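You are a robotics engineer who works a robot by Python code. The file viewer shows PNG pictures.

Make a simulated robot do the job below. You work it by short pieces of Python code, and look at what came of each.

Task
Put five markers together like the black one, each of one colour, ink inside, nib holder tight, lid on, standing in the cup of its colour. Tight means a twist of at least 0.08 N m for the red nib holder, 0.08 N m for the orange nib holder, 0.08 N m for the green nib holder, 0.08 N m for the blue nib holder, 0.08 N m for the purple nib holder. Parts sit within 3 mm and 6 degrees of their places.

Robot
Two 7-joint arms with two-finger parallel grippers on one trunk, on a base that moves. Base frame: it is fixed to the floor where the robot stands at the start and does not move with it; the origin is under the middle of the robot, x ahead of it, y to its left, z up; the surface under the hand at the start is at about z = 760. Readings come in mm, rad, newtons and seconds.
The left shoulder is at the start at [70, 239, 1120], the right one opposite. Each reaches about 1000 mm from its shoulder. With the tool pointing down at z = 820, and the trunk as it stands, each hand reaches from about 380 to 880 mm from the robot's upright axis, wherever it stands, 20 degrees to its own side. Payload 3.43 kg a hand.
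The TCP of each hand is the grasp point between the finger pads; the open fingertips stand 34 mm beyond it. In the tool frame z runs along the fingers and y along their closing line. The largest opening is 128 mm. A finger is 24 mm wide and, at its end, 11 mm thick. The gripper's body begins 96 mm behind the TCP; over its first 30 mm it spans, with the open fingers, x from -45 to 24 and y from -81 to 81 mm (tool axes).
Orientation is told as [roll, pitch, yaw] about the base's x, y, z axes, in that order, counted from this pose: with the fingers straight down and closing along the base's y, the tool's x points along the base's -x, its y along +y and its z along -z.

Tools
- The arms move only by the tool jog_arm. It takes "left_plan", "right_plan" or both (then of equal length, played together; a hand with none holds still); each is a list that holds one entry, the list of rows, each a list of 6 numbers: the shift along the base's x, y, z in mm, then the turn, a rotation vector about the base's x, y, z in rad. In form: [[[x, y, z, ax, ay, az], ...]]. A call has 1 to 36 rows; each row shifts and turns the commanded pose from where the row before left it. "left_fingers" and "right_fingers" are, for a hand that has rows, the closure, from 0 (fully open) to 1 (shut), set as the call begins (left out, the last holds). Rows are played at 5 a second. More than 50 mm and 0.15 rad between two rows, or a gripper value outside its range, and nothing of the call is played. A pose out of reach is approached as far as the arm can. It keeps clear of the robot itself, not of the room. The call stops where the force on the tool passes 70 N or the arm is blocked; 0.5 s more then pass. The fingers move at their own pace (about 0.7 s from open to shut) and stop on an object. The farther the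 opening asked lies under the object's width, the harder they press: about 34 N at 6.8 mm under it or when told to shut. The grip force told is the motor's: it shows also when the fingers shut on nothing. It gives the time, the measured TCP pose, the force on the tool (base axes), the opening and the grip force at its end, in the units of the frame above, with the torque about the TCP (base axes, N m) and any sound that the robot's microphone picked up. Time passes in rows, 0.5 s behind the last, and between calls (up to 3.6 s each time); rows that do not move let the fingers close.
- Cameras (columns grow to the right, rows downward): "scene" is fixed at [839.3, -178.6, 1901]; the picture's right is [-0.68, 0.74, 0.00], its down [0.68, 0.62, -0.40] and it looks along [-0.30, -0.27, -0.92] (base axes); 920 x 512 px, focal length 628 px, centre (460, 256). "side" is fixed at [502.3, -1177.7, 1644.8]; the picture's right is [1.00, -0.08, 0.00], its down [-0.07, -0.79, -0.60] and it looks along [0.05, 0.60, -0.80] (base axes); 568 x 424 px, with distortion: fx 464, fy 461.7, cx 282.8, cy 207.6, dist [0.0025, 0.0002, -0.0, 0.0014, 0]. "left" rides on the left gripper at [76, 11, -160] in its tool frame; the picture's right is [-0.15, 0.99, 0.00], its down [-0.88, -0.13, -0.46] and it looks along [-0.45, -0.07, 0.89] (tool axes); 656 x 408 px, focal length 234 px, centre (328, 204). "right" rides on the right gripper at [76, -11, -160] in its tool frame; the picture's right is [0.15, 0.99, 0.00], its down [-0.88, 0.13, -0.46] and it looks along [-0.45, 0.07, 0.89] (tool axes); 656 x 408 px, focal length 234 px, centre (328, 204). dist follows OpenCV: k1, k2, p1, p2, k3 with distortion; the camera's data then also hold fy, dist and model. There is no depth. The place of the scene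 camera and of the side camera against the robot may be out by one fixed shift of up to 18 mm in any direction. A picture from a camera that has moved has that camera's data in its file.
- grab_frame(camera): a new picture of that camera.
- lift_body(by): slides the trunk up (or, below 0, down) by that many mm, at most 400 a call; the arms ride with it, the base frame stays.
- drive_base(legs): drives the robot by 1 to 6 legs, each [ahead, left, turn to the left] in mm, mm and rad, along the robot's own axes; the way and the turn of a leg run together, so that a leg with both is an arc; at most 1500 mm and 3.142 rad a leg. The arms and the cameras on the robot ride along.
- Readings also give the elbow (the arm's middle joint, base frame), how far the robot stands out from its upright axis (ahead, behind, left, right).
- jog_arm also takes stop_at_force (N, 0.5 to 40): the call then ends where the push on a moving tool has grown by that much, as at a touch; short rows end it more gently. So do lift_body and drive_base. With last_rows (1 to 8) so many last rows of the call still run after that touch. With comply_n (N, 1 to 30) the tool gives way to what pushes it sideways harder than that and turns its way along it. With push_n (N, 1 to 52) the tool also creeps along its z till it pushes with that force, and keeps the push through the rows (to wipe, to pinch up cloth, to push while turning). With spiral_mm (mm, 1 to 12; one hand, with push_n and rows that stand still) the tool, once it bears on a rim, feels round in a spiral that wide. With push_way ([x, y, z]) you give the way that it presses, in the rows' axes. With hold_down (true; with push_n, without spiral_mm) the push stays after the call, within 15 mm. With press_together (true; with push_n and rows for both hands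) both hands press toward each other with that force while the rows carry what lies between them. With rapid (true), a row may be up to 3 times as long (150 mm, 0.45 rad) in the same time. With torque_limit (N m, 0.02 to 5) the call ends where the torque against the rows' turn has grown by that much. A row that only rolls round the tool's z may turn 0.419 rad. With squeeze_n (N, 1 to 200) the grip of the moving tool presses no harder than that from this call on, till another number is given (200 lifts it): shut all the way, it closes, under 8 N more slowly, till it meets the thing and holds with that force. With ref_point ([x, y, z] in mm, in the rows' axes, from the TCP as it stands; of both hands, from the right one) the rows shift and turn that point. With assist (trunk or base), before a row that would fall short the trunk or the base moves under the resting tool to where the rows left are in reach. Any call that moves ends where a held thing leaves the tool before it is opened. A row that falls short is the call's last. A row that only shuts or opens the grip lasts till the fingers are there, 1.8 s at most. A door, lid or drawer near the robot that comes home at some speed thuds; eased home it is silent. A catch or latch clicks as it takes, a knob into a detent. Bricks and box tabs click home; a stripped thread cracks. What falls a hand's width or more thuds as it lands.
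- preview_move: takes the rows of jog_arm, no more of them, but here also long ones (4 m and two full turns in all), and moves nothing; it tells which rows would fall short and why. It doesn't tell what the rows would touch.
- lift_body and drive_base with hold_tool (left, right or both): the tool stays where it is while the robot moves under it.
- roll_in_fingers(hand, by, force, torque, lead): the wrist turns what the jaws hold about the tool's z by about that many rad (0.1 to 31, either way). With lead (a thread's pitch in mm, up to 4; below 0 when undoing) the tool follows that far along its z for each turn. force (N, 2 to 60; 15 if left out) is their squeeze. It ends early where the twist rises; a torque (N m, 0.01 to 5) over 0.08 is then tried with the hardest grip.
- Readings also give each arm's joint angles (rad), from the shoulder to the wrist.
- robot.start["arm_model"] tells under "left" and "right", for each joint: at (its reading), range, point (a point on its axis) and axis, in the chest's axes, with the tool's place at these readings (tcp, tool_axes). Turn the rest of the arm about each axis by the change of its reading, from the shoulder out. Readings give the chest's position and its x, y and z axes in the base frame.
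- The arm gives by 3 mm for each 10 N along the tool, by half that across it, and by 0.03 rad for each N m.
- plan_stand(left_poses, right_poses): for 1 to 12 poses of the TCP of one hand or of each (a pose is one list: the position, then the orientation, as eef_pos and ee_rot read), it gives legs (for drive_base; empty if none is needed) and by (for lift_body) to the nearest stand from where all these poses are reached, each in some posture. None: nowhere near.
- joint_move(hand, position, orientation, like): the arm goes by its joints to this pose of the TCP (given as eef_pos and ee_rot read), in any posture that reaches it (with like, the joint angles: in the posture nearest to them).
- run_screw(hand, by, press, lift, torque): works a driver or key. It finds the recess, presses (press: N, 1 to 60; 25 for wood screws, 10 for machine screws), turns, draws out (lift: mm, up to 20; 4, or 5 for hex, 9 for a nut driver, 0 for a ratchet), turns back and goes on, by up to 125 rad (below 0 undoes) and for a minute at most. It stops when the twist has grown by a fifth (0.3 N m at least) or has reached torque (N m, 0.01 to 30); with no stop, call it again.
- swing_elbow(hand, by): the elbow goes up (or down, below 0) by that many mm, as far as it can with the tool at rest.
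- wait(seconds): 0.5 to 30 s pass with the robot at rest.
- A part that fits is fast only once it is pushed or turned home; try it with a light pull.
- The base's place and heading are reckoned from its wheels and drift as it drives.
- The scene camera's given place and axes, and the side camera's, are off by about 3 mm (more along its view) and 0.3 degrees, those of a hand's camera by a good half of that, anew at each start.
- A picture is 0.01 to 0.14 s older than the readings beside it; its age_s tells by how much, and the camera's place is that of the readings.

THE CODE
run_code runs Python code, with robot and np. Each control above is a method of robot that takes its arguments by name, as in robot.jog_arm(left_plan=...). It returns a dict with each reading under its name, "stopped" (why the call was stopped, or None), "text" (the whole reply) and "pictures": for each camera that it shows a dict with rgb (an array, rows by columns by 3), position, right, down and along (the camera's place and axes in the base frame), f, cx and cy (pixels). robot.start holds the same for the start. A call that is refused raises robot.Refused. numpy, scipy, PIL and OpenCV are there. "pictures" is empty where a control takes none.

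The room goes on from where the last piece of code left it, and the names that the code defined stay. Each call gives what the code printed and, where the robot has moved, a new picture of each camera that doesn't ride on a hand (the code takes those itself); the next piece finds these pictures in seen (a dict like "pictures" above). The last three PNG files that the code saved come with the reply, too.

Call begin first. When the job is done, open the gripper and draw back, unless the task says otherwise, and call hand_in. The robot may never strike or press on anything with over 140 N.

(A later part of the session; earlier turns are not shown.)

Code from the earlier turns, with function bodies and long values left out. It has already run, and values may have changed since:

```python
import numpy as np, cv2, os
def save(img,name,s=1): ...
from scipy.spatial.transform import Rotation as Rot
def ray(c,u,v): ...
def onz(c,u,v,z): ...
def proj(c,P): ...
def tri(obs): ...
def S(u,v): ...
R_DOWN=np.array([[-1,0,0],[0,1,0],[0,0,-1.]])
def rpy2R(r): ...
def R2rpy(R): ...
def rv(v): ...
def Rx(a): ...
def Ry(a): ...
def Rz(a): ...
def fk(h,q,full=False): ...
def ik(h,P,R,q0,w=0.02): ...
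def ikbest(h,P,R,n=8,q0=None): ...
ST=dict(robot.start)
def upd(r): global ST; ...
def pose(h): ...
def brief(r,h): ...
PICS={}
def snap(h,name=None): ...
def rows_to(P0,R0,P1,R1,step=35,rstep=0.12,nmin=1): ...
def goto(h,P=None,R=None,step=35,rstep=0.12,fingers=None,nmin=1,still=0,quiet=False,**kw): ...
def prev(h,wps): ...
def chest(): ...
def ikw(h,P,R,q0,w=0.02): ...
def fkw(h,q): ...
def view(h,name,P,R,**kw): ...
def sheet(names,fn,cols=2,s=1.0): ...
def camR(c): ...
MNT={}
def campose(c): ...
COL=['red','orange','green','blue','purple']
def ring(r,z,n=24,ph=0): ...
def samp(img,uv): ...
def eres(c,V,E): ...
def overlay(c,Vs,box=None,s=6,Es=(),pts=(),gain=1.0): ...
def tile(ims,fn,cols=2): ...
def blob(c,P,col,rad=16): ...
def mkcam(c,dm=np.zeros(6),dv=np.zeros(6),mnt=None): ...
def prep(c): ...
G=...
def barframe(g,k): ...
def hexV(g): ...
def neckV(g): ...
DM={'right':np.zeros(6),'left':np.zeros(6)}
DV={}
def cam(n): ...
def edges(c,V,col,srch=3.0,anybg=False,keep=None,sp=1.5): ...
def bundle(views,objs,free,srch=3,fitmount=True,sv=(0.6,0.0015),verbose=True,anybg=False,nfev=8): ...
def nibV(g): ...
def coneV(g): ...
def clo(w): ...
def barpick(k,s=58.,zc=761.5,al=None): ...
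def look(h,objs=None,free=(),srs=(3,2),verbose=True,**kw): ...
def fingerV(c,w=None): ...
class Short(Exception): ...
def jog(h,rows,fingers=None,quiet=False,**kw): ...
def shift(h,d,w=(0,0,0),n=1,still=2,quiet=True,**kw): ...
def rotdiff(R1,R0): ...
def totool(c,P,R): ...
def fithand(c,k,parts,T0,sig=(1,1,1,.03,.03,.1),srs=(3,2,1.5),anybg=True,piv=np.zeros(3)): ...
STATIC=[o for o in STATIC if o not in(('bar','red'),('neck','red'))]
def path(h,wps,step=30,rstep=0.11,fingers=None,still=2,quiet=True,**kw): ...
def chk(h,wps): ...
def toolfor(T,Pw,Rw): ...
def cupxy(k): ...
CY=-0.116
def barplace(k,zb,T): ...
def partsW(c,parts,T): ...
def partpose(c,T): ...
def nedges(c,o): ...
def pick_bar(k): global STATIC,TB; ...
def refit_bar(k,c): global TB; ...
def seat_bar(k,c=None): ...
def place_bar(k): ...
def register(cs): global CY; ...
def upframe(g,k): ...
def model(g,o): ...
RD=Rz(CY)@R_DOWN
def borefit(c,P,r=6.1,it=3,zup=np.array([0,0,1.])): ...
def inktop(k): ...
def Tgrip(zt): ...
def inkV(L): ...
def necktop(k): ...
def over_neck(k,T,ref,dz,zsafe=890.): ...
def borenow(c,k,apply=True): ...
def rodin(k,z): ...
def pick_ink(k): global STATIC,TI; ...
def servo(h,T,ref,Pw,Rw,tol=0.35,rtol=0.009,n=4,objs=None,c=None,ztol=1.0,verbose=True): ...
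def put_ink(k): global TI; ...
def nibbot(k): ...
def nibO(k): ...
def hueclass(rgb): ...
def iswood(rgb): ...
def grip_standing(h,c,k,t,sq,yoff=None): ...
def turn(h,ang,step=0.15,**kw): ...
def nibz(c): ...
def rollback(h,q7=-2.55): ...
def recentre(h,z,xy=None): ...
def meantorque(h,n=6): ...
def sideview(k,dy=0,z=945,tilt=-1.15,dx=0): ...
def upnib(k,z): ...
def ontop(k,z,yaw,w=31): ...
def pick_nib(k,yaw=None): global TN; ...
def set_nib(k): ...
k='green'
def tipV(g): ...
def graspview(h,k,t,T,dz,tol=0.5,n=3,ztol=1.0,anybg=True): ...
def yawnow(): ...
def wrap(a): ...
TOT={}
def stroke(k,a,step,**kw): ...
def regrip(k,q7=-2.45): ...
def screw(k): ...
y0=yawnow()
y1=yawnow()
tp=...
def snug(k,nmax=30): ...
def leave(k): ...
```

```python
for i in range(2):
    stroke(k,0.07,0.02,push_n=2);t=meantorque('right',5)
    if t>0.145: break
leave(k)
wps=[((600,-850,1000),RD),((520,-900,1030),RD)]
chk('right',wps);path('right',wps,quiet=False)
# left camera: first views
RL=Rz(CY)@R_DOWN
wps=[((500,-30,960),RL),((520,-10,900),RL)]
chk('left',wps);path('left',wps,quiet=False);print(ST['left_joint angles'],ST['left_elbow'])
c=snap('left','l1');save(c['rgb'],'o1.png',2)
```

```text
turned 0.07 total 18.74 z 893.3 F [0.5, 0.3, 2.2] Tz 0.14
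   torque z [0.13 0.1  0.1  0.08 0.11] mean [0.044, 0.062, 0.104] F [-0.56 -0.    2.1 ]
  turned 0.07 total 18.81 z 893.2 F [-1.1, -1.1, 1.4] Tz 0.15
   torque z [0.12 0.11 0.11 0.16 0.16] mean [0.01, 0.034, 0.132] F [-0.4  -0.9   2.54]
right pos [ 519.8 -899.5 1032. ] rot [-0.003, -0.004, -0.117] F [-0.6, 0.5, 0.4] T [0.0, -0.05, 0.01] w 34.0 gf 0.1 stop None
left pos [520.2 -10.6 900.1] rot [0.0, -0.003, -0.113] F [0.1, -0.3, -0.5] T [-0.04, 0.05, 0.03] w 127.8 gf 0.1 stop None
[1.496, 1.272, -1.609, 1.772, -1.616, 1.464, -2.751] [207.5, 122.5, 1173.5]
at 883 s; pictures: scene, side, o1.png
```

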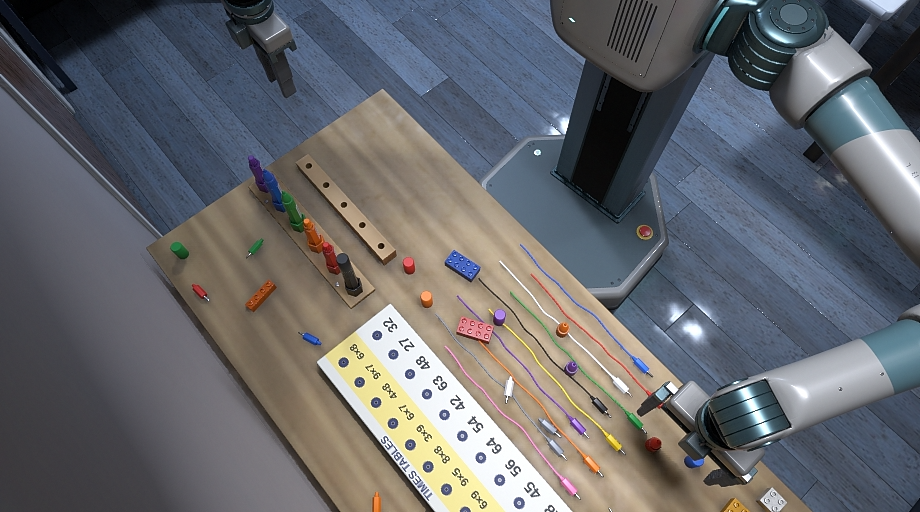

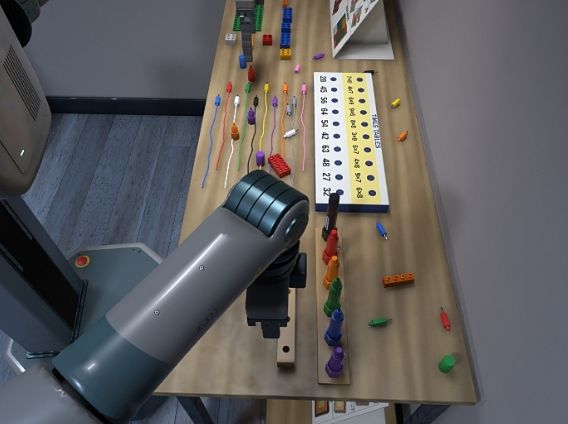

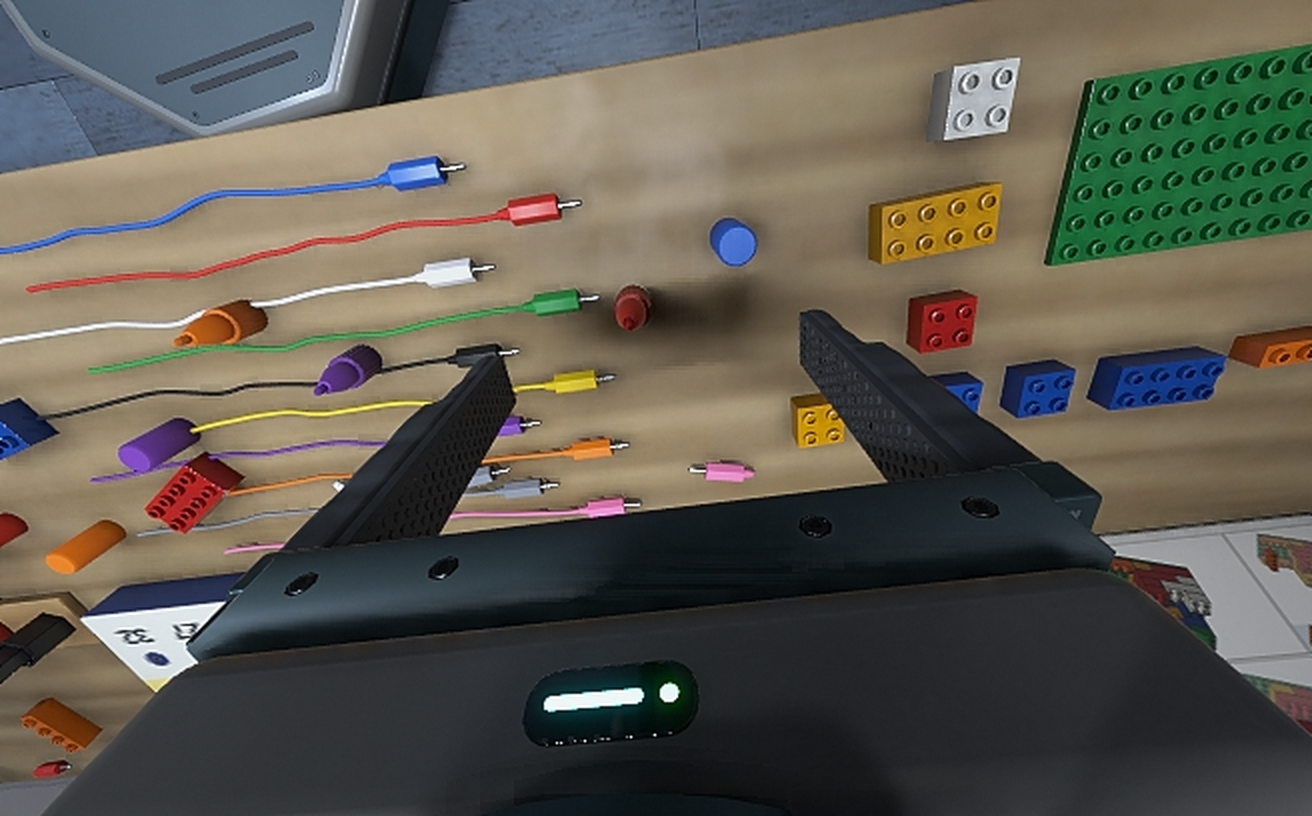

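```python
for nm,P in [('nib orange',(461,-267,799)),('nib purple',(506,-211,799)),('lid purple',(524,-371,810))]:
    print(nm,[np.round(x,2) for x in ikw('right',P,RD,[1.3,0.1,-1.5,1.6,1.3,-1.5,1.8])])
ln=['l1']
for i,(P,R) in enumerate([((540,-100,905),Rz(0.7)@R_DOWN),((530,-200,905),Rz(1.4)@R_DOWN),((540,-300,905),Rz(0.3)@Ry(-0.4)@R_DOWN),((520,-330,905),Rz(-0.9)@R_DOWN),((520,-180,905),RL)]):
    chk('left',[(P,R)]);view('left','l%d'%(i+2),P,R);ln.append('l%d'%(i+2))
MNT['left']=(np.mean([PICS[n]['R'].T@(PICS[n]['position']-PICS[n]['tcp']) for n in ln],0),Rot.from_matrix([PICS[n]['R'].T@camR(PICS[n]) for n in ln]).mean().as_matrix());print(MNT['left'][0])
G['lidxblue'],G['lidyblue']=491.,45.
for t,k_,z in [('nib','red',780),('nib','orange',780),('nib','purple',780),('lid','blue',778),('lid','purple',778)]:
    print(t,k_,end=' ')
LO=nibO('red')+nibO('orange')+nibO('purple')+[('lid',k_) for k_ in('blue','purple','red','orange')]+[('cup',k_) for k_ in COL]
fr=[t+a+k_ for t,k_ in [('nib','red'),('nib','orange'),('nib','purple'),('lid','blue'),('lid','purple')] for a in 'xy']
for sr in(5,4,3,2,2): Es=bundle(ln,LO,fr,sr)
print({f:round(G[f],1) for f in fr},DM['left'][:3],DM['left'][3:]*1000)
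for n in ln: print(n,DV[n][:3],DV[n][3:]*1000)
tile([overlay(cam(n),[model(G,o) for o,E in Es[n]]+fingerV(cam(n)),s=2,box=[0,0,656,260]) for n in ['l1','l4','l6']],'o1.png',1)
```

```text
nib orange [array([ 1.3 , -0.29, -1.68,  1.28,  1.33, -1.47,  1.7 ]), np.float64(0.01), np.float64(0.0), np.float64(0.11)]
nib purple [array([ 1.25, -0.4 , -1.57,  0.99,  1.25, -1.48,  1.51]), np.float64(13.54), np.float64(0.04), np.float64(0.0)]
lid purple [array([ 1.38, -0.05, -1.7 ,  1.42,  1.4 , -1.42,  1.61]), np.float64(0.01), np.float64(0.0), np.float64(0.35)]
l2 [-0.6  1.1 -0.3] [ 1.5   1.14 -1.6   1.85 -1.63  1.48 -1.73]
l3 [-0.4 -0.3  0.2] [ 1.51  0.98 -1.62  1.96 -1.64  1.5  -0.75]
l4 [-1.   1.3  0.6] [ 1.54  0.78 -1.74  2.22 -2.1   1.51 -1.35]
l5 [ 1.4  0.1 -1.8] [ 1.62  0.72 -1.78  2.   -1.62  1.4  -2.76]
l6 [0.6 0.9 1.4] [ 1.64  1.03 -1.8   1.98 -1.6   1.4  -2.3 ]
[  74.51   10.37 -159.59]
nib red nib orange nib purple lid blue lid purple edges 1180 median abs 0.236
edges 1415 median abs 0.204
edges 1404 median abs 0.196
edges 1344 median abs 0.185
edges 1343 median abs 0.187
{'nibxred': np.float64(517.8), 'nibyred': np.float64(-25.5), 'nibxorange': np.float64(462.8), 'nibyorange': np.float64(-268.4), 'nibxpurple': np.float64(509.2), 'nibypurple': np.float64(-211.8), 'lidxblue': np.float64(494.6), 'lidyblue': np.float64(40.3), 'lidxpurple': np.float64(524.7), 'lidypurple': np.float64(-370.0)} [0.02 1.01 1.37] [-1.19 -0.98 -1.2 ]
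l1 [-0.46 -0.63 -0.42] [ 0.39  0.67 -0.82]
l2 [-0.84  0.27 -0.21] [ 0.15  0.53 -1.34]
l3 [-0.98  0.03  0.12] [0.01 0.91 0.37]
l4 [-0.03  0.07  0.49] [-0.31 -0.62  0.76]
l5 [ 0.1  -0.76  0.39] [-0.75 -0.09  0.32]
l6 [ 0.08 -0.69 -0.38] [-1.1   0.03  0.65]
at 896 s; pictures: scene, side, o1.png
```

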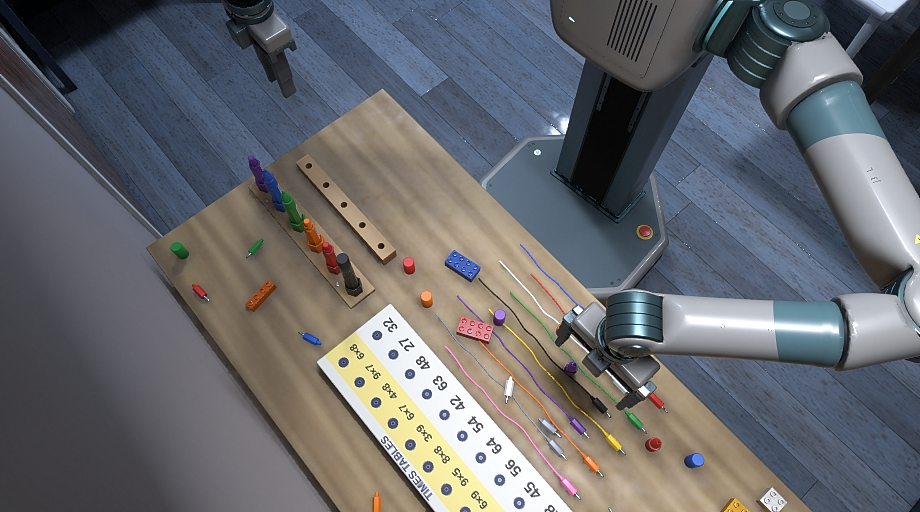

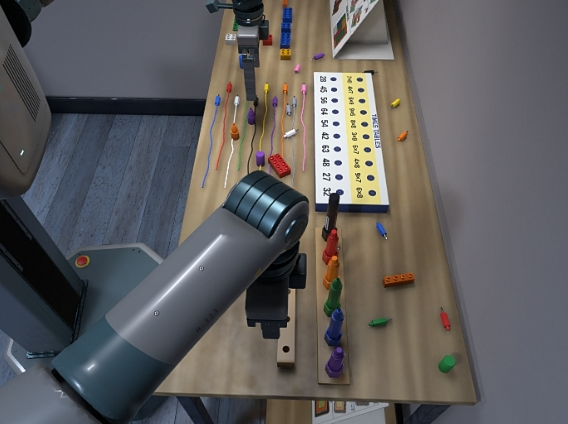

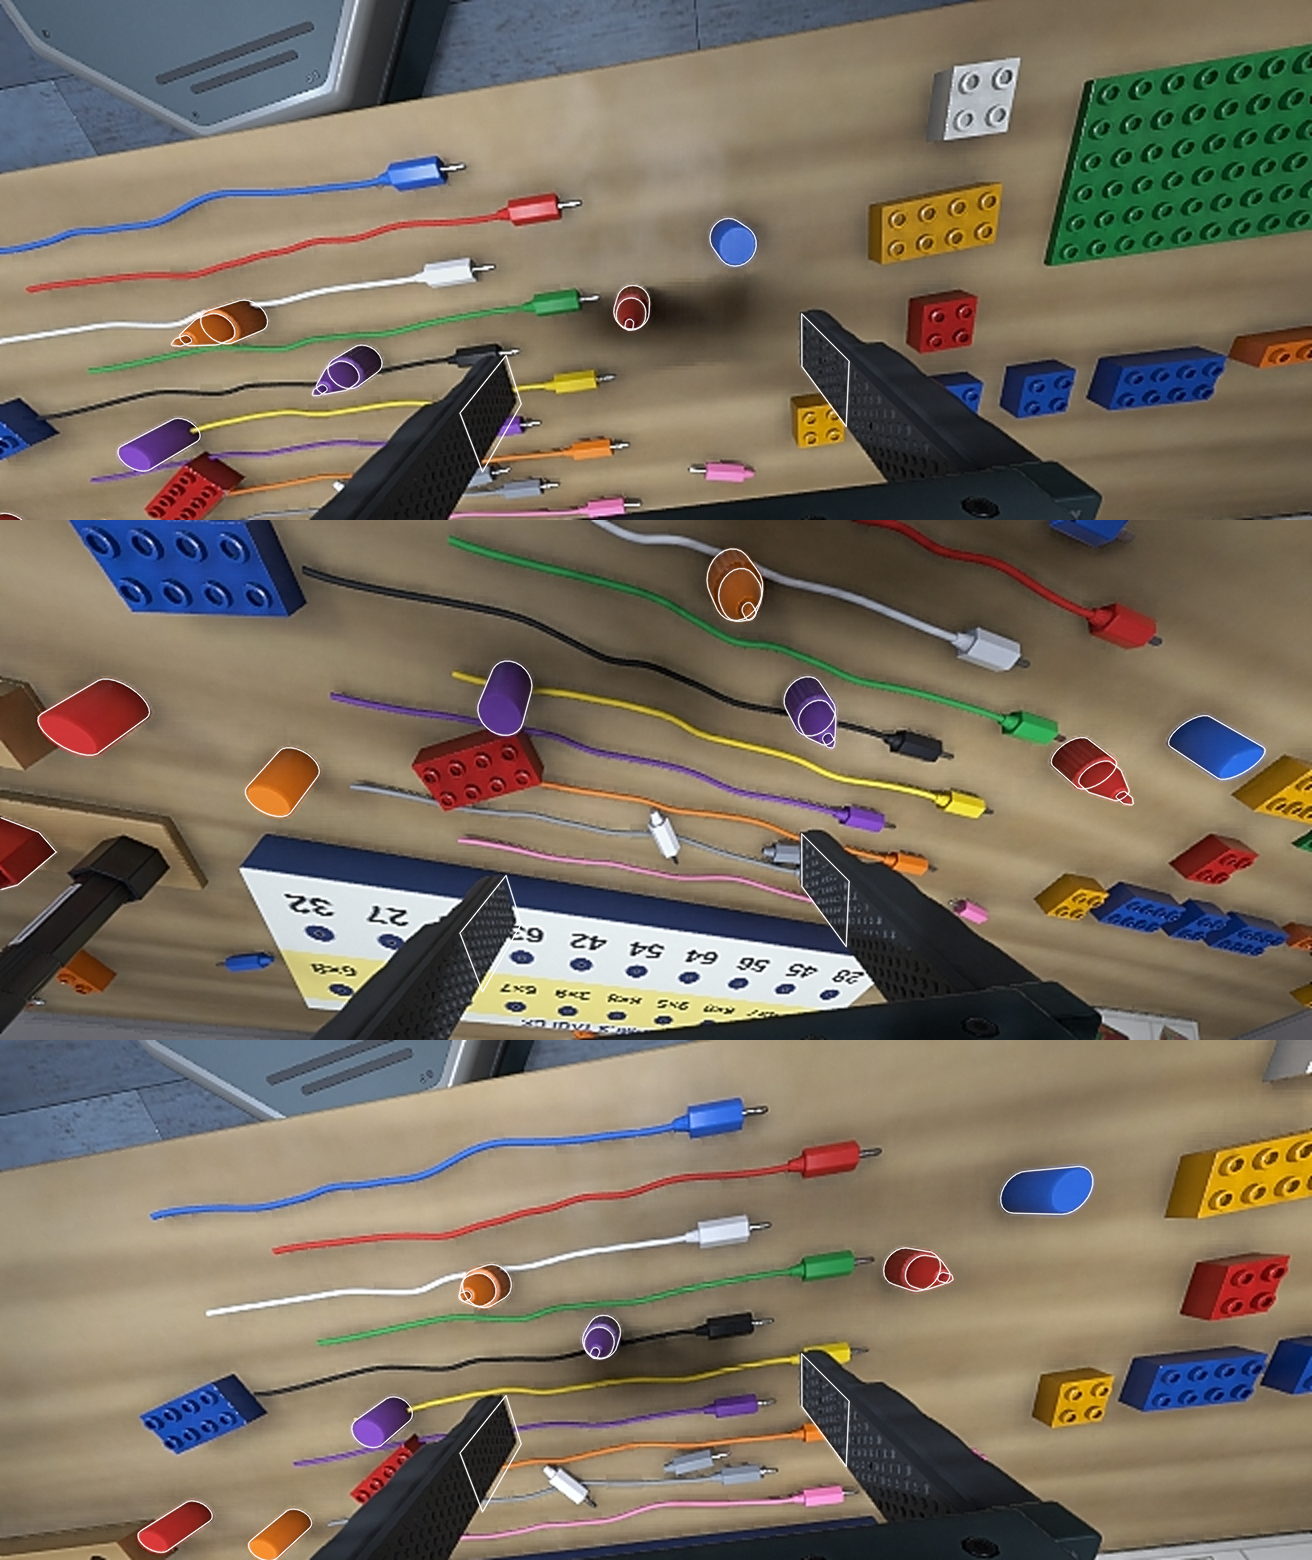

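```python
def stage(t,k,dst,yaw=None,yaw2=None):
    h='left';yaw=CY if yaw is None else yaw;yaw2=yaw if yaw2 is None else yaw2
    zt=34+(6. if t=='nib' else 14.);T=(np.array([0,0,zt]),R_DOWN.T.copy())
    bot=np.array([G[t+'x'+k],G[t+'y'+k],G['zt']]);hh=66 if t=='nib' else 40
    P,R=toolfor(T,bot+[0,0,hh+6],Rz(yaw));P0,R0=pose(h)
    wps=[((P0[0],P0[1],max(P0[2],905)),R0),((P[0],P[1],905),R),(P,R)]
    P2,R2=toolfor(T,[*dst,G['zt']+12],Rz(yaw2))
    w2=[((P[0],P[1],895),R),((P2[0],P2[1],895),R2),(P2,R2)]
    chk(h,wps+[(P-[0,0,hh+6],R)]+w2);path(h,wps,fingers=clo(38))
    c=graspview(h,k,t,T,hh,tol=1.2,n=2,ztol=3)
    r=shift(h,c['d']-[0,0,hh],n=10,stop_at_force=3);assert not r['stopped']
    c=graspview(h,k,t,T,0,tol=0.8,n=2,ztol=1.5)
    O=nibO(k) if t=='nib' else [('lid',k)]
    im0=overlay(c,[model(G,o) for o in O]+fingerV(c),box=[250,100,410,230],s=4,gain=1.5)
    T=grip_standing(h,c,k,t,12,yoff=0)
    P2,R2=toolfor(T,[*dst,G['zt']+8],Rz(yaw2));w2[1]=(w2[1][0],R2);w2[2]=(P2,R2)
    path(h,w2)
    assert 19<ST[h+'_grip_width']<22.5
    r=shift(h,(0,0,-13),n=13,stop_at_force=2.5);assert r['stopped']
    Pn,Rn=pose(h);p=Pn+Rn@T[0];print('set down at',p);assert abs(p[2]-760)<2.5
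    jog(h,[[0]*6]*5,fingers=clo(38),quiet=True)
    shift(h,(0,0,70),n=4)
    G[t+'x'+k],G[t+'y'+k]=p[:2]
    c=look(h,objs=STATIC+O,free=[t+'x'+k,t+'y'+k],srs=(4,3,2));print(G[t+'x'+k],G[t+'y'+k])
    tile([im0,overlay(c,[model(G,o) for o in O],box=[250,100,410,230],s=4,gain=1.5)],'st_%s_%s.png'%(t,k))
stage('nib','purple',(495,-605))
```

```text
v181 part [ 508.69 -211.79] err [-0.16 -0.05 -4.8 ] [-0.0054, -0.0014, 0.0] edges 39
   v182 part [ 507.59 -211.88] err [-0.68  0.78  1.17] [-0.0043, -0.0, 0.0] edges 35
   v183 part [ 509.36 -210.8 ] err [ 1.81  0.52 -2.22] [-0.0049, -0.0007, 0.0] edges 32
   v184 part [ 507.97 -211.7 ] err [-0.4   0.13  0.66] [-0.0049, -0.0008, 0.0] edges 37
in tool [ 0.41  0.09 39.34] [   1.33    4.81 -999.99]
left pos [ 508.9 -212.7  798.6] rot [0.006, 0.004, -0.114] F [-0.1, 0.5, -0.3] T [-0.02, 0.02, -0.02] w 21.2 gf 9.7 stop None
left pos [ 508.5 -209.8  819.5] rot [0.006, 0.004, -0.116] F [-0.2, 0.1, -0.3] T [0.0, 0.0, 0.02] w 21.2 gf 10.0 stop None
   !! stopped in row 10 (left hand): the force on the tool changed by as much as was asked; the commanded pose now lies on the row's line, as far along as the tool got
left pos [ 497.2 -607.9  799. ] rot [-0.008, 0.002, -0.115] F [0.1, 0.3, -0.7] T [0.0, 0.01, -0.03] w 21.2 gf 10.0 stop stopped in row 10 (left hand): the force on the tool changed by as much as was asked; the commanded pose now lies on the row's line, as far along as the tool got
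set down at [ 496.68 -608.16  759.66]
v185 P [ 496.87 -606.93  869.99] rpy [-0.0053, 0.0015, -0.1133] dv [0.03 1.07 0.25] n 85 med 0.14
496.68127988637747 -608.6901049758392
at 917 s; pictures: scene, side, st_nib_purple.png
```

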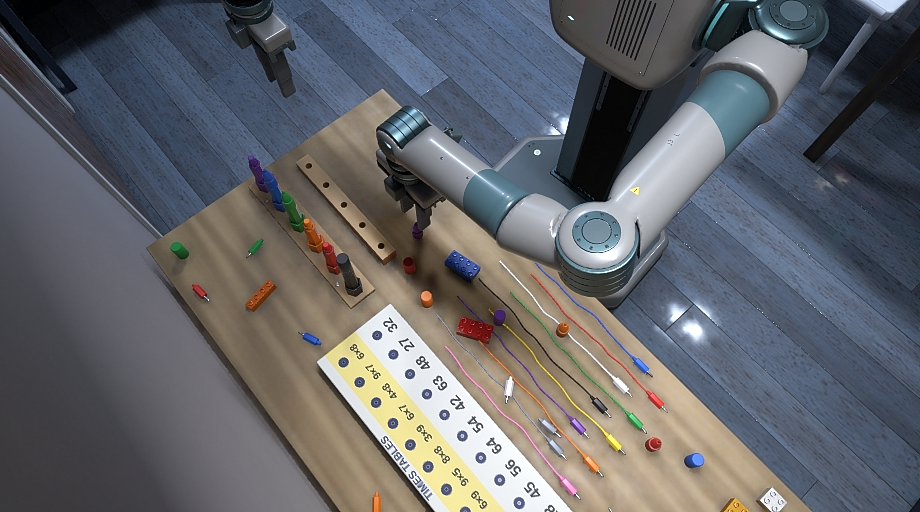

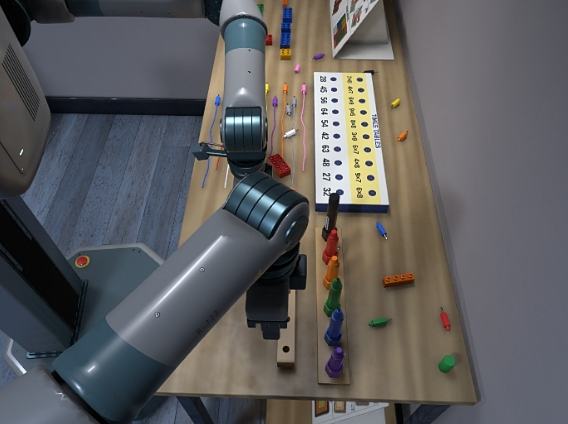

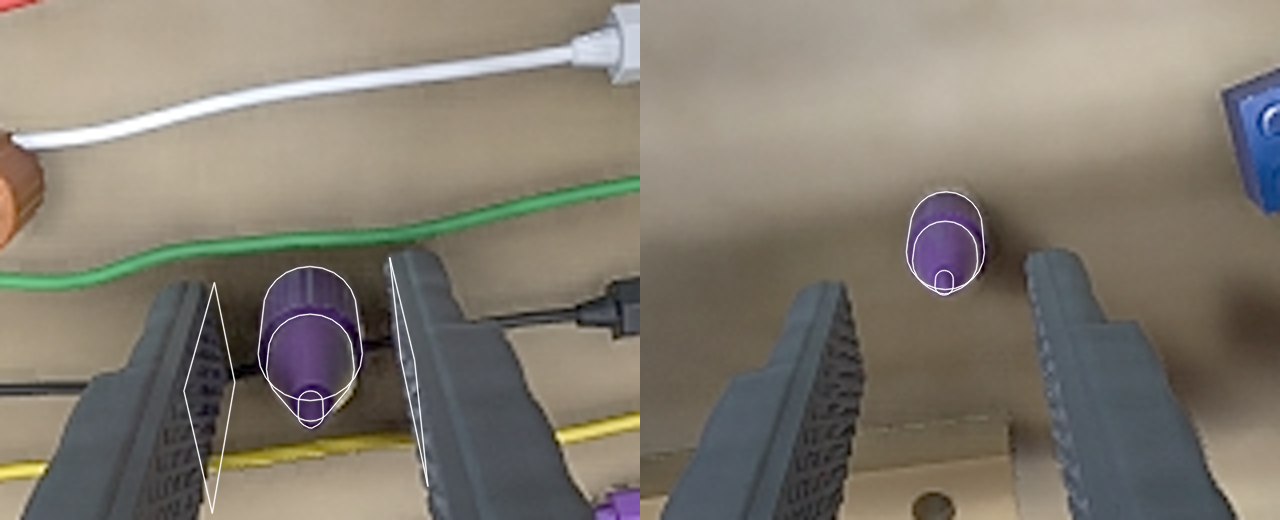

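```python
stage('nib','orange',(438,-598))
stage('nib','red',(382,-590),yaw=1.3,yaw2=CY)
```

```text
v186 part [ 462.3  -268.65] err [-0.55 -2.77 -7.59] [-0.0018, -0.0007, 0.0] edges 39
   v187 part [ 461.83 -269.43] err [-0.71 -0.4   0.93] [-0.0019, -0.0007, 0.0] edges 38
   v188 part [ 460.89 -267.82] err [0.78 0.55 0.19] [-0.0025, -0.0006, 0.0] edges 31
   v189 part [ 461.21 -267.66] err [-0.24  1.05  0.06] [-0.0019, -0.0004, 0.0] edges 33
   v190 part [ 462.22 -267.47] err [ 0.62 -0.13 -0.83] [-0.0029, -0.0001, 0.0] edges 32
in tool [-0.63 -0.06 40.83] [    0.47     2.91 -1000.  ]
left pos [ 460.5 -267.4  801. ] rot [0.002, 0.006, -0.115] F [0.4, 0.8, 0.0] T [0.02, -0.01, 0.0] w 21.5 gf 9.6 stop None
left pos [ 461.6 -268.8  819.5] rot [0.002, 0.004, -0.115] F [-0.7, -0.6, -0.8] T [0.01, -0.01, 0.02] w 21.5 gf 9.9 stop None
   !! stopped in row 11 (left hand): the force on the tool changed by as much as was asked; the commanded pose now lies on the row's line, as far along as the tool got
left pos [ 438.1 -598.2  799.8] rot [-0.001, -0.001, -0.114] F [-0.2, -0.1, 0.4] T [0.01, -0.03, 0.01] w 21.5 gf 9.8 stop stopped in row 11 (left hand): the force on the tool changed by as much as was asked; the commanded pose now lies on the row's line, as far along as the tool got
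set down at [ 438.76 -598.32  758.97]
v191 P [ 438.51 -598.06  870.72] rpy [0.0, -0.0024, -0.1139] dv [0.34 0.73 0.42] n 54 med 0.34
438.7674381352405 -599.5890826029328
   v192 part [519.59 -25.14] err [ 1.53 -0.76 -5.56] [-0.0029, 0.0015, 0.0] edges 43
   v193 part [519.46 -23.99] err [-0.02  1.25 -1.22] [-0.0034, -0.0004, 0.0] edges 45
   v194 part [519.66 -24.43] err [ 0.37 -0.1   0.8 ] [-0.0032, 0.0007, 0.0] edges 42
   v195 part [519.44 -25.54] err [ 1.01  0.09 -1.42] [-0.0022, 0.0005, 0.0] edges 42
   v196 part [518.99 -25.74] err [ 0.26 -0.54  0.64] [-0.0041, -0.0009, 0.0] edges 40
in tool [ 0.45 -0.4  39.36] [  -3.71    1.94 -999.99]
left pos [517.5 -23.8 799. ] rot [0.002, -0.003, 1.303] F [-0.3, 0.9, -0.2] T [-0.02, 0.01, -0.03] w 20.9 gf 10.3 stop None
left pos [518.5 -24.5 820.5] rot [0.001, -0.002, 1.303] F [-1.2, -0.5, 0.1] T [-0.01, 0.0, 0.02] w 20.9 gf 9.9 stop None
   !! stopped in row 10 (left hand): the force on the tool changed by as much as was asked; the commanded pose now lies on the row's line, as far along as the tool got
left pos [ 383.8 -589.   798.6] rot [0.0, -0.005, -0.117] F [0.1, -0.1, 0.1] T [0.0, -0.02, -0.02] w 20.9 gf 10.3 stop stopped in row 10 (left hand): the force on the tool changed by as much as was asked; the commanded pose now lies on the row's line, as far along as the tool got
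set down at [ 383.55 -588.97  759.24]
v197 P [ 382.44 -589.18  869.13] rpy [0.0006, -0.0068, -0.1167] dv [-0.   -0.   -0.02] n 32 med 0.43
384.280768951338 -590.0445868159262
at 967 s; pictures: scene, side, st_nib_orange.png, st_nib_red.png
```

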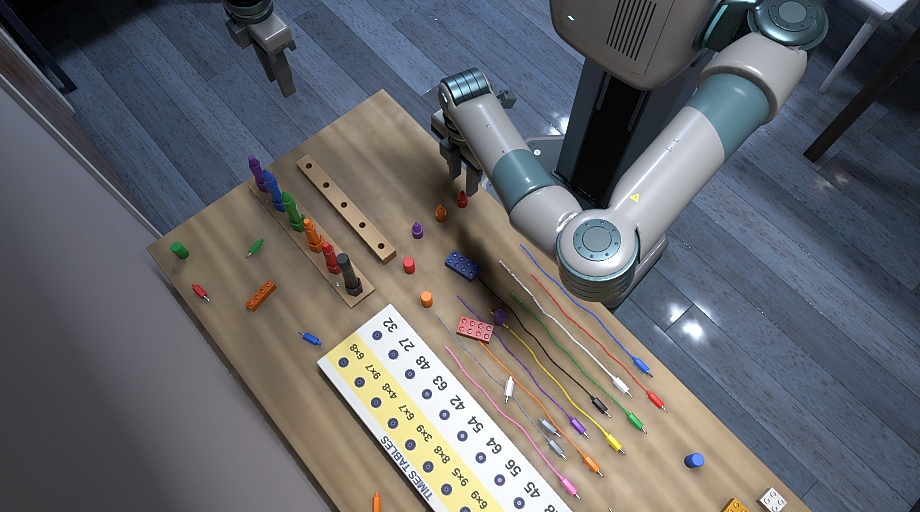

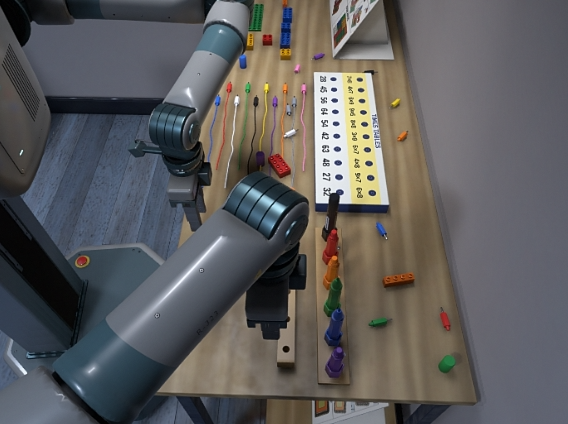

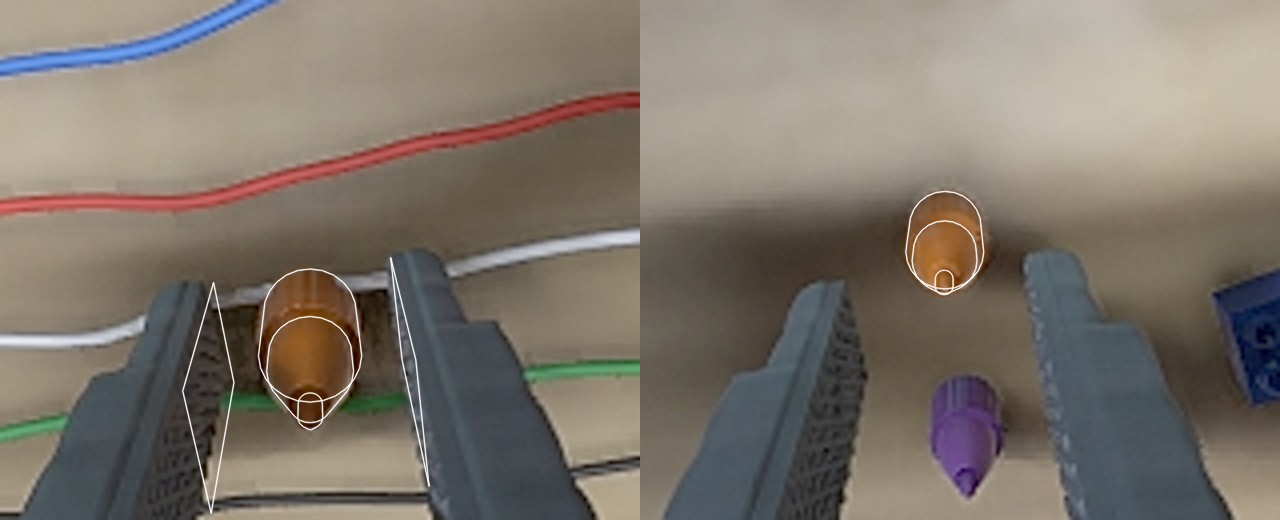

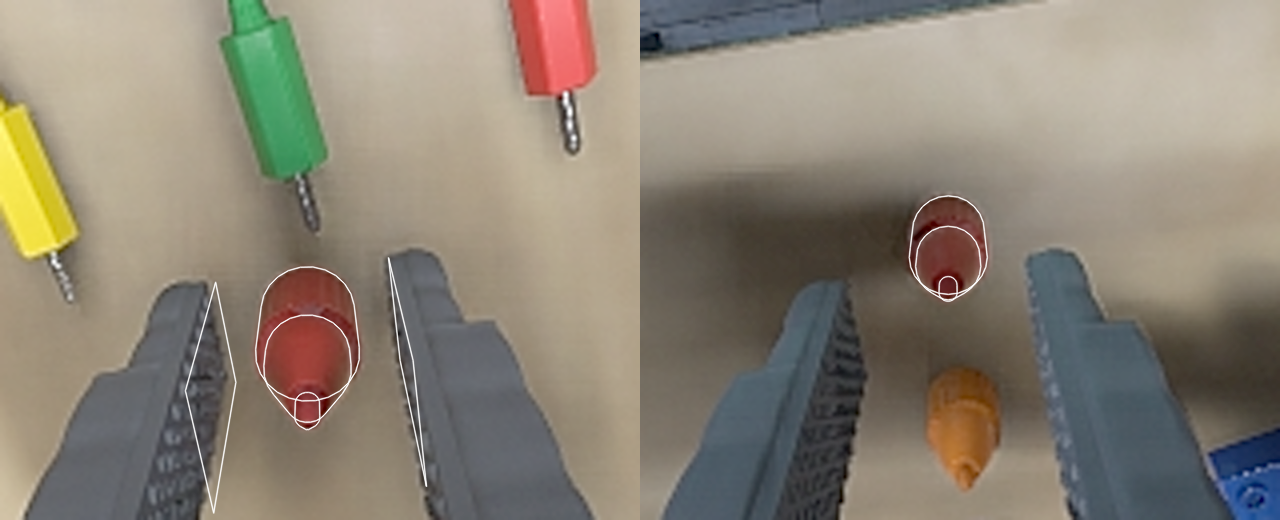

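```python
stage('lid','blue',(405,-515),yaw=0.3,yaw2=CY)
wps=[((420,-480,930),RL),((470,-100,1050),Rz(0.3)@R_DOWN),((440,0,1080),Rz(0.4)@R_DOWN)]
chk('left',wps);path('left',wps,fingers=0,quiet=False)
```

```text
v198 part [494.14  42.4 ] err [ 0.33  1.55 -6.83] [0.0015, 0.0027, -0.0] edges 36
   v199 part [494.4   41.73] err [-0.12  0.31  0.51] [0.0028, 0.0027, -0.0] edges 38
   v200 part [494.28  41.91] err [-1.41 -0.31  0.29] [0.0021, 0.0028, -0.0] edges 42
   v201 part [494.51  41.61] err [ 0.33  0.02 -0.52] [0.0022, 0.0028, -0.0] edges 44
in tool [-0.32 -0.08 48.52] [  -1.99   -2.89 -999.99]
left pos [493.6  40.6 808.9] rot [0.0, -0.005, 0.298] F [0.6, 0.1, 0.6] T [0.0, 0.01, 0.02] w 21.1 gf 9.3 stop None
left pos [494.6  41.2 829.5] rot [0.0, -0.005, 0.298] F [0.1, 0.1, -0.3] T [-0.02, 0.03, -0.02] w 21.1 gf 10.0 stop None
   !! stopped in row 10 (left hand): the force on the tool changed by as much as was asked; the commanded pose now lies on the row's line, as far along as the tool got
left pos [ 405.1 -513.6  807.5] rot [0.0, 0.001, -0.116] F [-1.0, -0.3, 0.1] T [-0.04, 0.01, 0.01] w 21.1 gf 10.0 stop stopped in row 10 (left hand): the force on the tool changed by as much as was asked; the commanded pose now lies on the row's line, as far along as the tool got
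set down at [ 405.37 -513.63  758.98]
v202 P [ 404.53 -513.54  879.94] rpy [0.0014, 0.002, -0.1145] dv [-0.    0.   -0.09] n 34 med 0.08
404.97726789624795 -514.993133207591
left pos [ 441.9    0.4 1080.4] rot [0.001, 0.003, 0.406] F [-0.3, -0.3, -1.1] T [0.0, 0.01, 0.01] w 127.7 gf 0.1 stop None
at 998 s; pictures: scene, side, st_lid_blue.png
```

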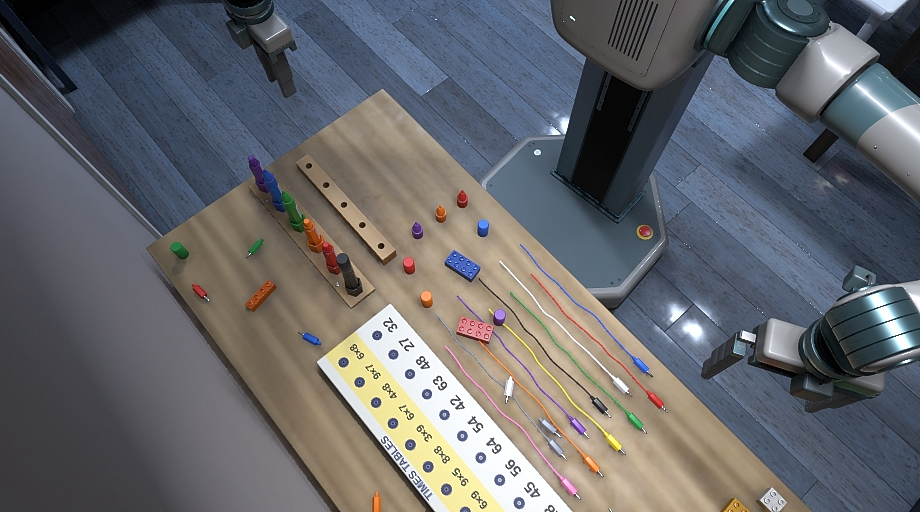

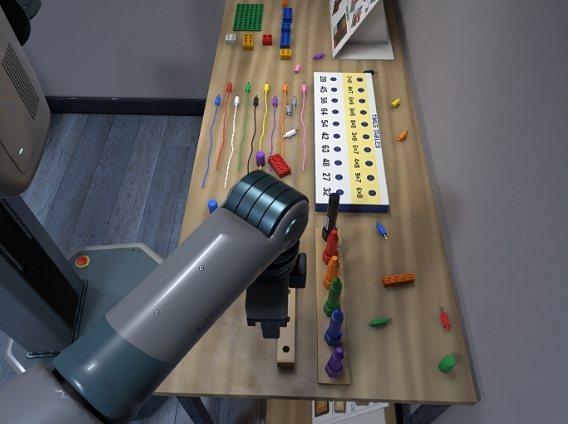

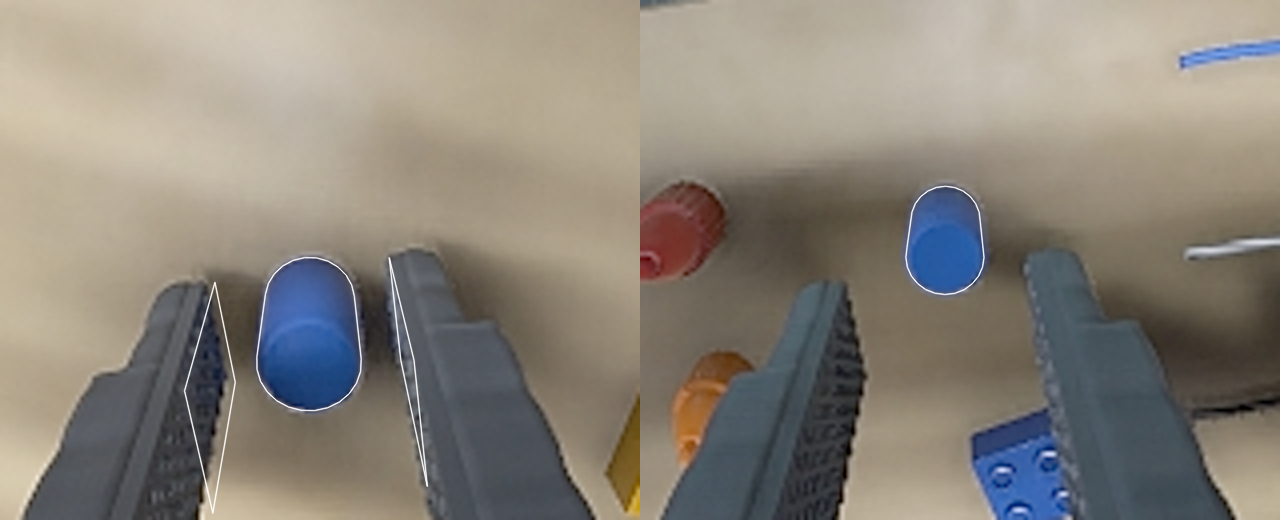

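```python
k='purple';pick_nib(k);c=set_nib(k)
```

```text
v203 part [ 496.74 -608.39] err [-2.13 -1.22 -7.17] [-0.0012, -0.0015, 0.0] edges 31
   v204 part [ 496.69 -608.31] err [-0.1   0.71 -0.01] [-0.0036, -0.0013, 0.0] edges 29
   v205 part [ 496.33 -608.37] err [ 0.91 -0.78  0.33] [-0.0035, -0.0019, 0.0] edges 9
Traceback (most recent call last):
  File "code70", line 2, in <module>
    k='purple';pick_nib(k);c=set_nib(k)
               ~~~~~~~~^^^
  File "code58", line 10, in pick_nib
    c=graspview('right',k,'nib',T,0,tol=0.45)
  File "code59", line 15, in graspview
    print('  ',c['name'],'part',tgt[:2],'err',d,np.round(w,4).tolist(),'edges',ne);assert ne>=12
                                                                                          ^^^^^^
AssertionError
at 1006 s; pictures: scene, side
```

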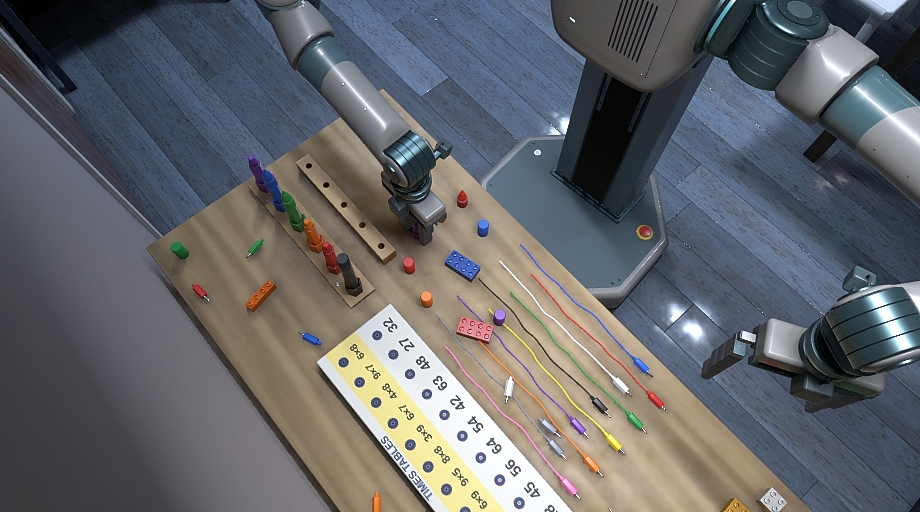

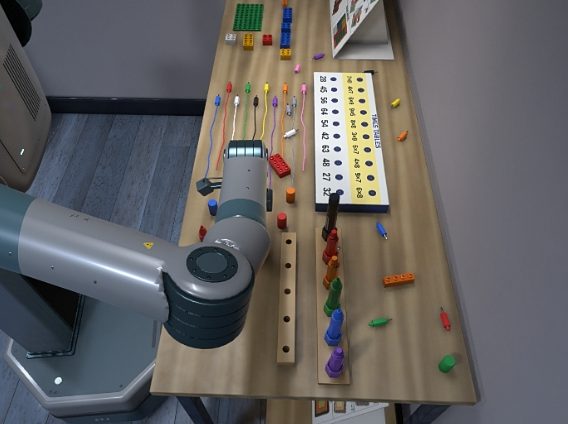

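```python
NEAR=nibO('purple')+nibO('orange')+nibO('red')+[('lid','blue'),('lid','purple')]
frn=[t+a+k_ for t,k_ in [('nib','red'),('nib','orange'),('nib','purple'),('lid','blue')] for a in 'xy']
for sr in(3,2): Es=bundle(['v203','v204','v205'],STATIC+NEAR,frn,sr,fitmount=False)
print({f:round(G[f],1) for f in frn})
T=Tgrip(39.)
c=servo('right',T,(0,0,0),nibbot(k),Rz(CY),objs=STATIC+NEAR,tol=0.45,n=3)
save(overlay(c,[model(G,o) for o in NEAR[:-1]]+fingerV(c),box=[250,20,450,230],s=5,gain=1.7),'o0.png')
```

```text
edges 861 median abs 0.195
edges 811 median abs 0.173
{'nibxred': np.float64(384.8), 'nibyred': np.float64(-589.7), 'nibxorange': np.float64(438.9), 'nibyorange': np.float64(-599.1), 'nibxpurple': np.float64(496.7), 'nibypurple': np.float64(-608.3), 'lidxblue': np.float64(406.1), 'lidyblue': np.float64(-515.0)}
  servo v206 err [ 1.12 -0.72  0.17] [-0.0027, -0.0008, 0.002] n 326
  servo v207 err [-0.43 -0.68 -0.12] [-0.0028, -0.001, 0.0019] n 323
  servo v208 err [ 0.1  -0.19  0.66] [-0.0028, -0.0003, 0.0016] n 320
at 1007 s; pictures: scene, side, o0.png
```

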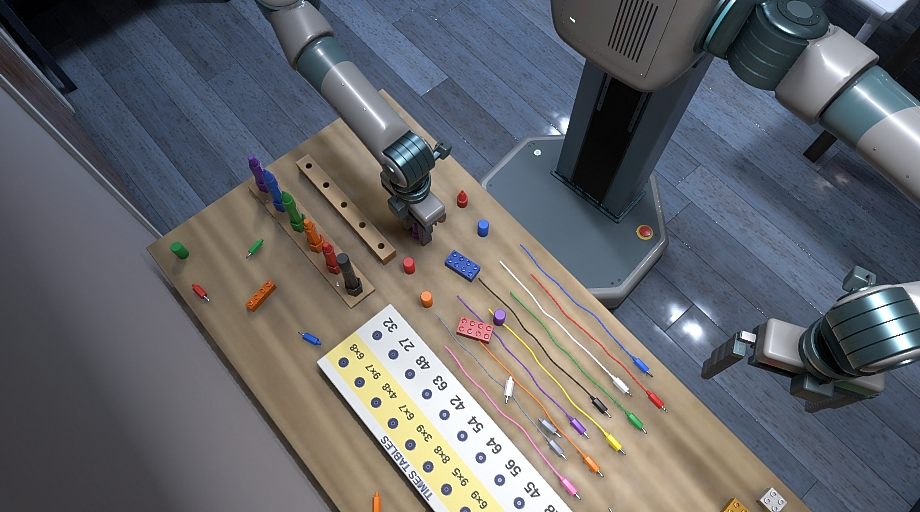

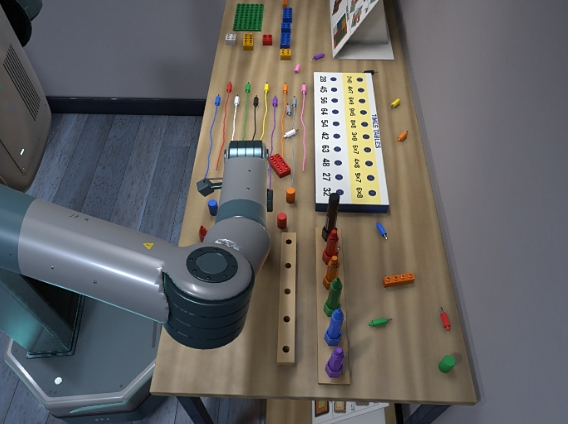

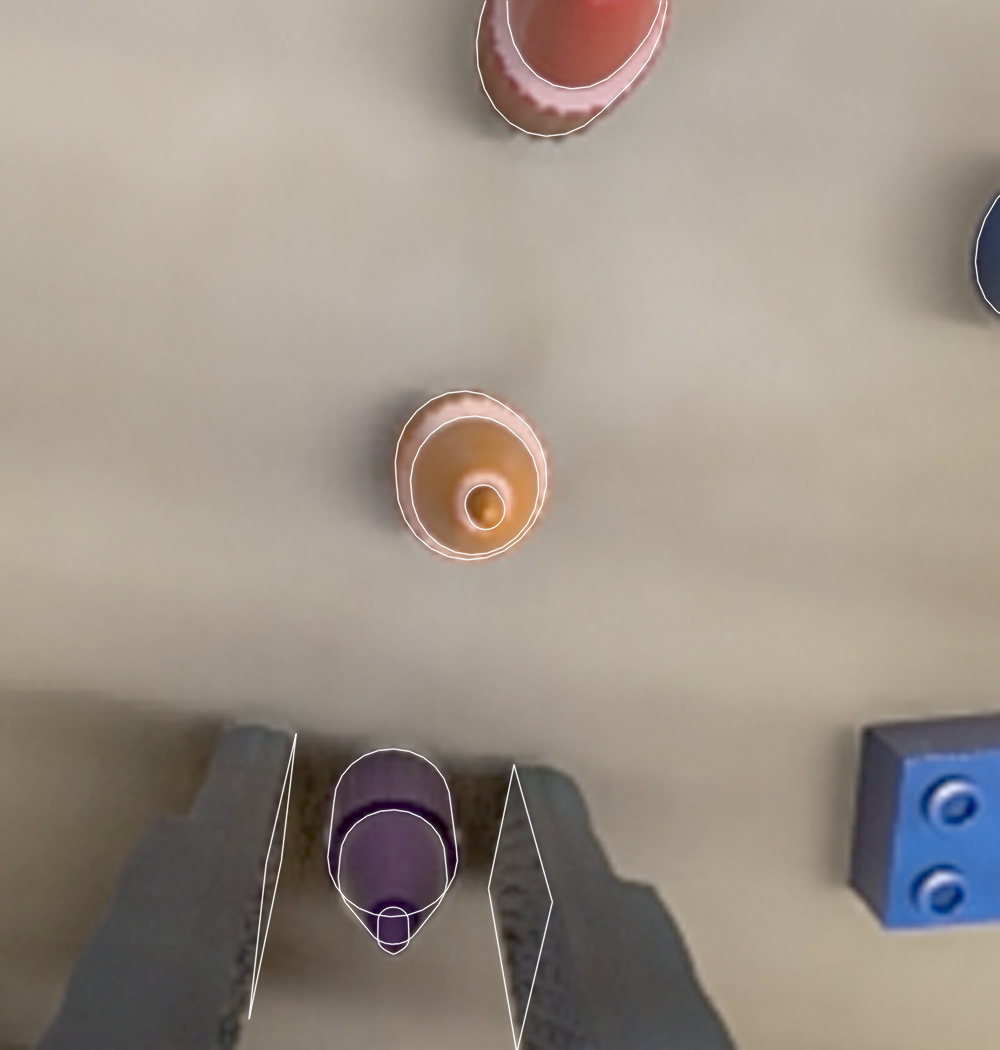

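```python
TN=grip_standing('right',c,k,'nib',12)
NEAR=[o for o in NEAR if o not in nibO(k)]
c=set_nib(k)
```

```text
in tool [-0.12 -0.58 38.34] [    0.63     2.72 -1000.  ]
right pos [ 498.1 -606.3  798.8] rot [0.0, 0.005, -0.117] F [-0.7, -0.8, 1.7] T [0.04, -0.01, 0.01] w 21.3 gf 9.9 stop None
right pos [ 496.6 -608.5  819.3] rot [0.0, 0.005, -0.117] F [0.0, 0.4, -0.5] T [0.0, -0.02, -0.01] w 21.3 gf 10.4 stop None
v209 P [ 630.52 -910.34  938.04] rpy [0.0045, -0.004, -0.115] dv [-0.03 -0.16  0.15] n 259 med 0.13
v210 P [ 630.52 -910.31  938.  ] rpy [0.0045, -0.0039, -0.1151] dv [-0.03 -0.13  0.11] n 274 med 0.13
barrel top moved [-0.36  0.12  0.  ]
  servo v210 err [ -0.41  -0.73 -18.36] [-0.004, 0.0051, -0.0005] n 274
  servo v211 err [-0.32 -0.51  0.58] [-0.0043, 0.0043, -0.0007] n 239
  servo v212 err [-0.07  0.66  0.23] [-0.0043, 0.0056, -0.0001] n 212
  servo v213 err [-0.07  0.39  0.35] [-0.0044, 0.0055, -0.0005] n 216
  servo v214 err [-0.08  0.42  0.29] [-0.0044, 0.0056, -0.0004] n 217
  servo v215 err [-0.44 -0.72  0.21] [-0.0044, 0.0054, -0.0003] n 219
   !! stopped in row 6 (right hand): the force on the tool changed by as much as was asked; the commanded pose now lies on the row's line, as far along as the tool got
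right pos [ 629.7 -910.7  904. ] rot [0.004, -0.003, -0.114] F [-0.3, -0.3, 0.1] T [-0.01, 0.01, 0.01] w 21.3 gf 10.0 stop stopped in row 6 (right hand): the force on the tool changed by as much as was asked; the commanded pose now lies on the row's line, as far along as the tool got
v216 P [ 630.2  -910.38  903.95] rpy [0.0045, -0.0032, -0.115] dv [-0.02  0.    0.03] n 212 med 0.15
   nib [ 630.41 -910.64  865.61] off [0.39 0.54] tilt [-0.0043, -0.004] q7 0.73
   !! the right tool went since the first touch: [-0.8, 1.7, -0.1]
right pos [ 628.7 -908.   903.3] rot [-0.002, -0.008, -0.133] F [0.6, -0.7, 6.0] T [-0.1, -0.02, 0.01] w 21.3 gf 10.4 stop None
v217 P [ 628.64 -908.04  903.95] rpy [-0.0013, -0.0069, -0.1294] dv [-0.3  -0.04  0.56] n 220 med 0.15
   nib [ 628.96 -908.54  865.61] off [-1.06  2.64] tilt [-0.0073, 0.0023] q7 0.754
Traceback (most recent call last):
  File "code72", line 4, in <module>
    c=set_nib(k)
  File "code58", line 28, in set_nib
    assert 858.5<p[2]<861.3
           ^^^^^^^^^^^^^^^^
AssertionError
at 1041 s; pictures: scene, side, o1.png
```

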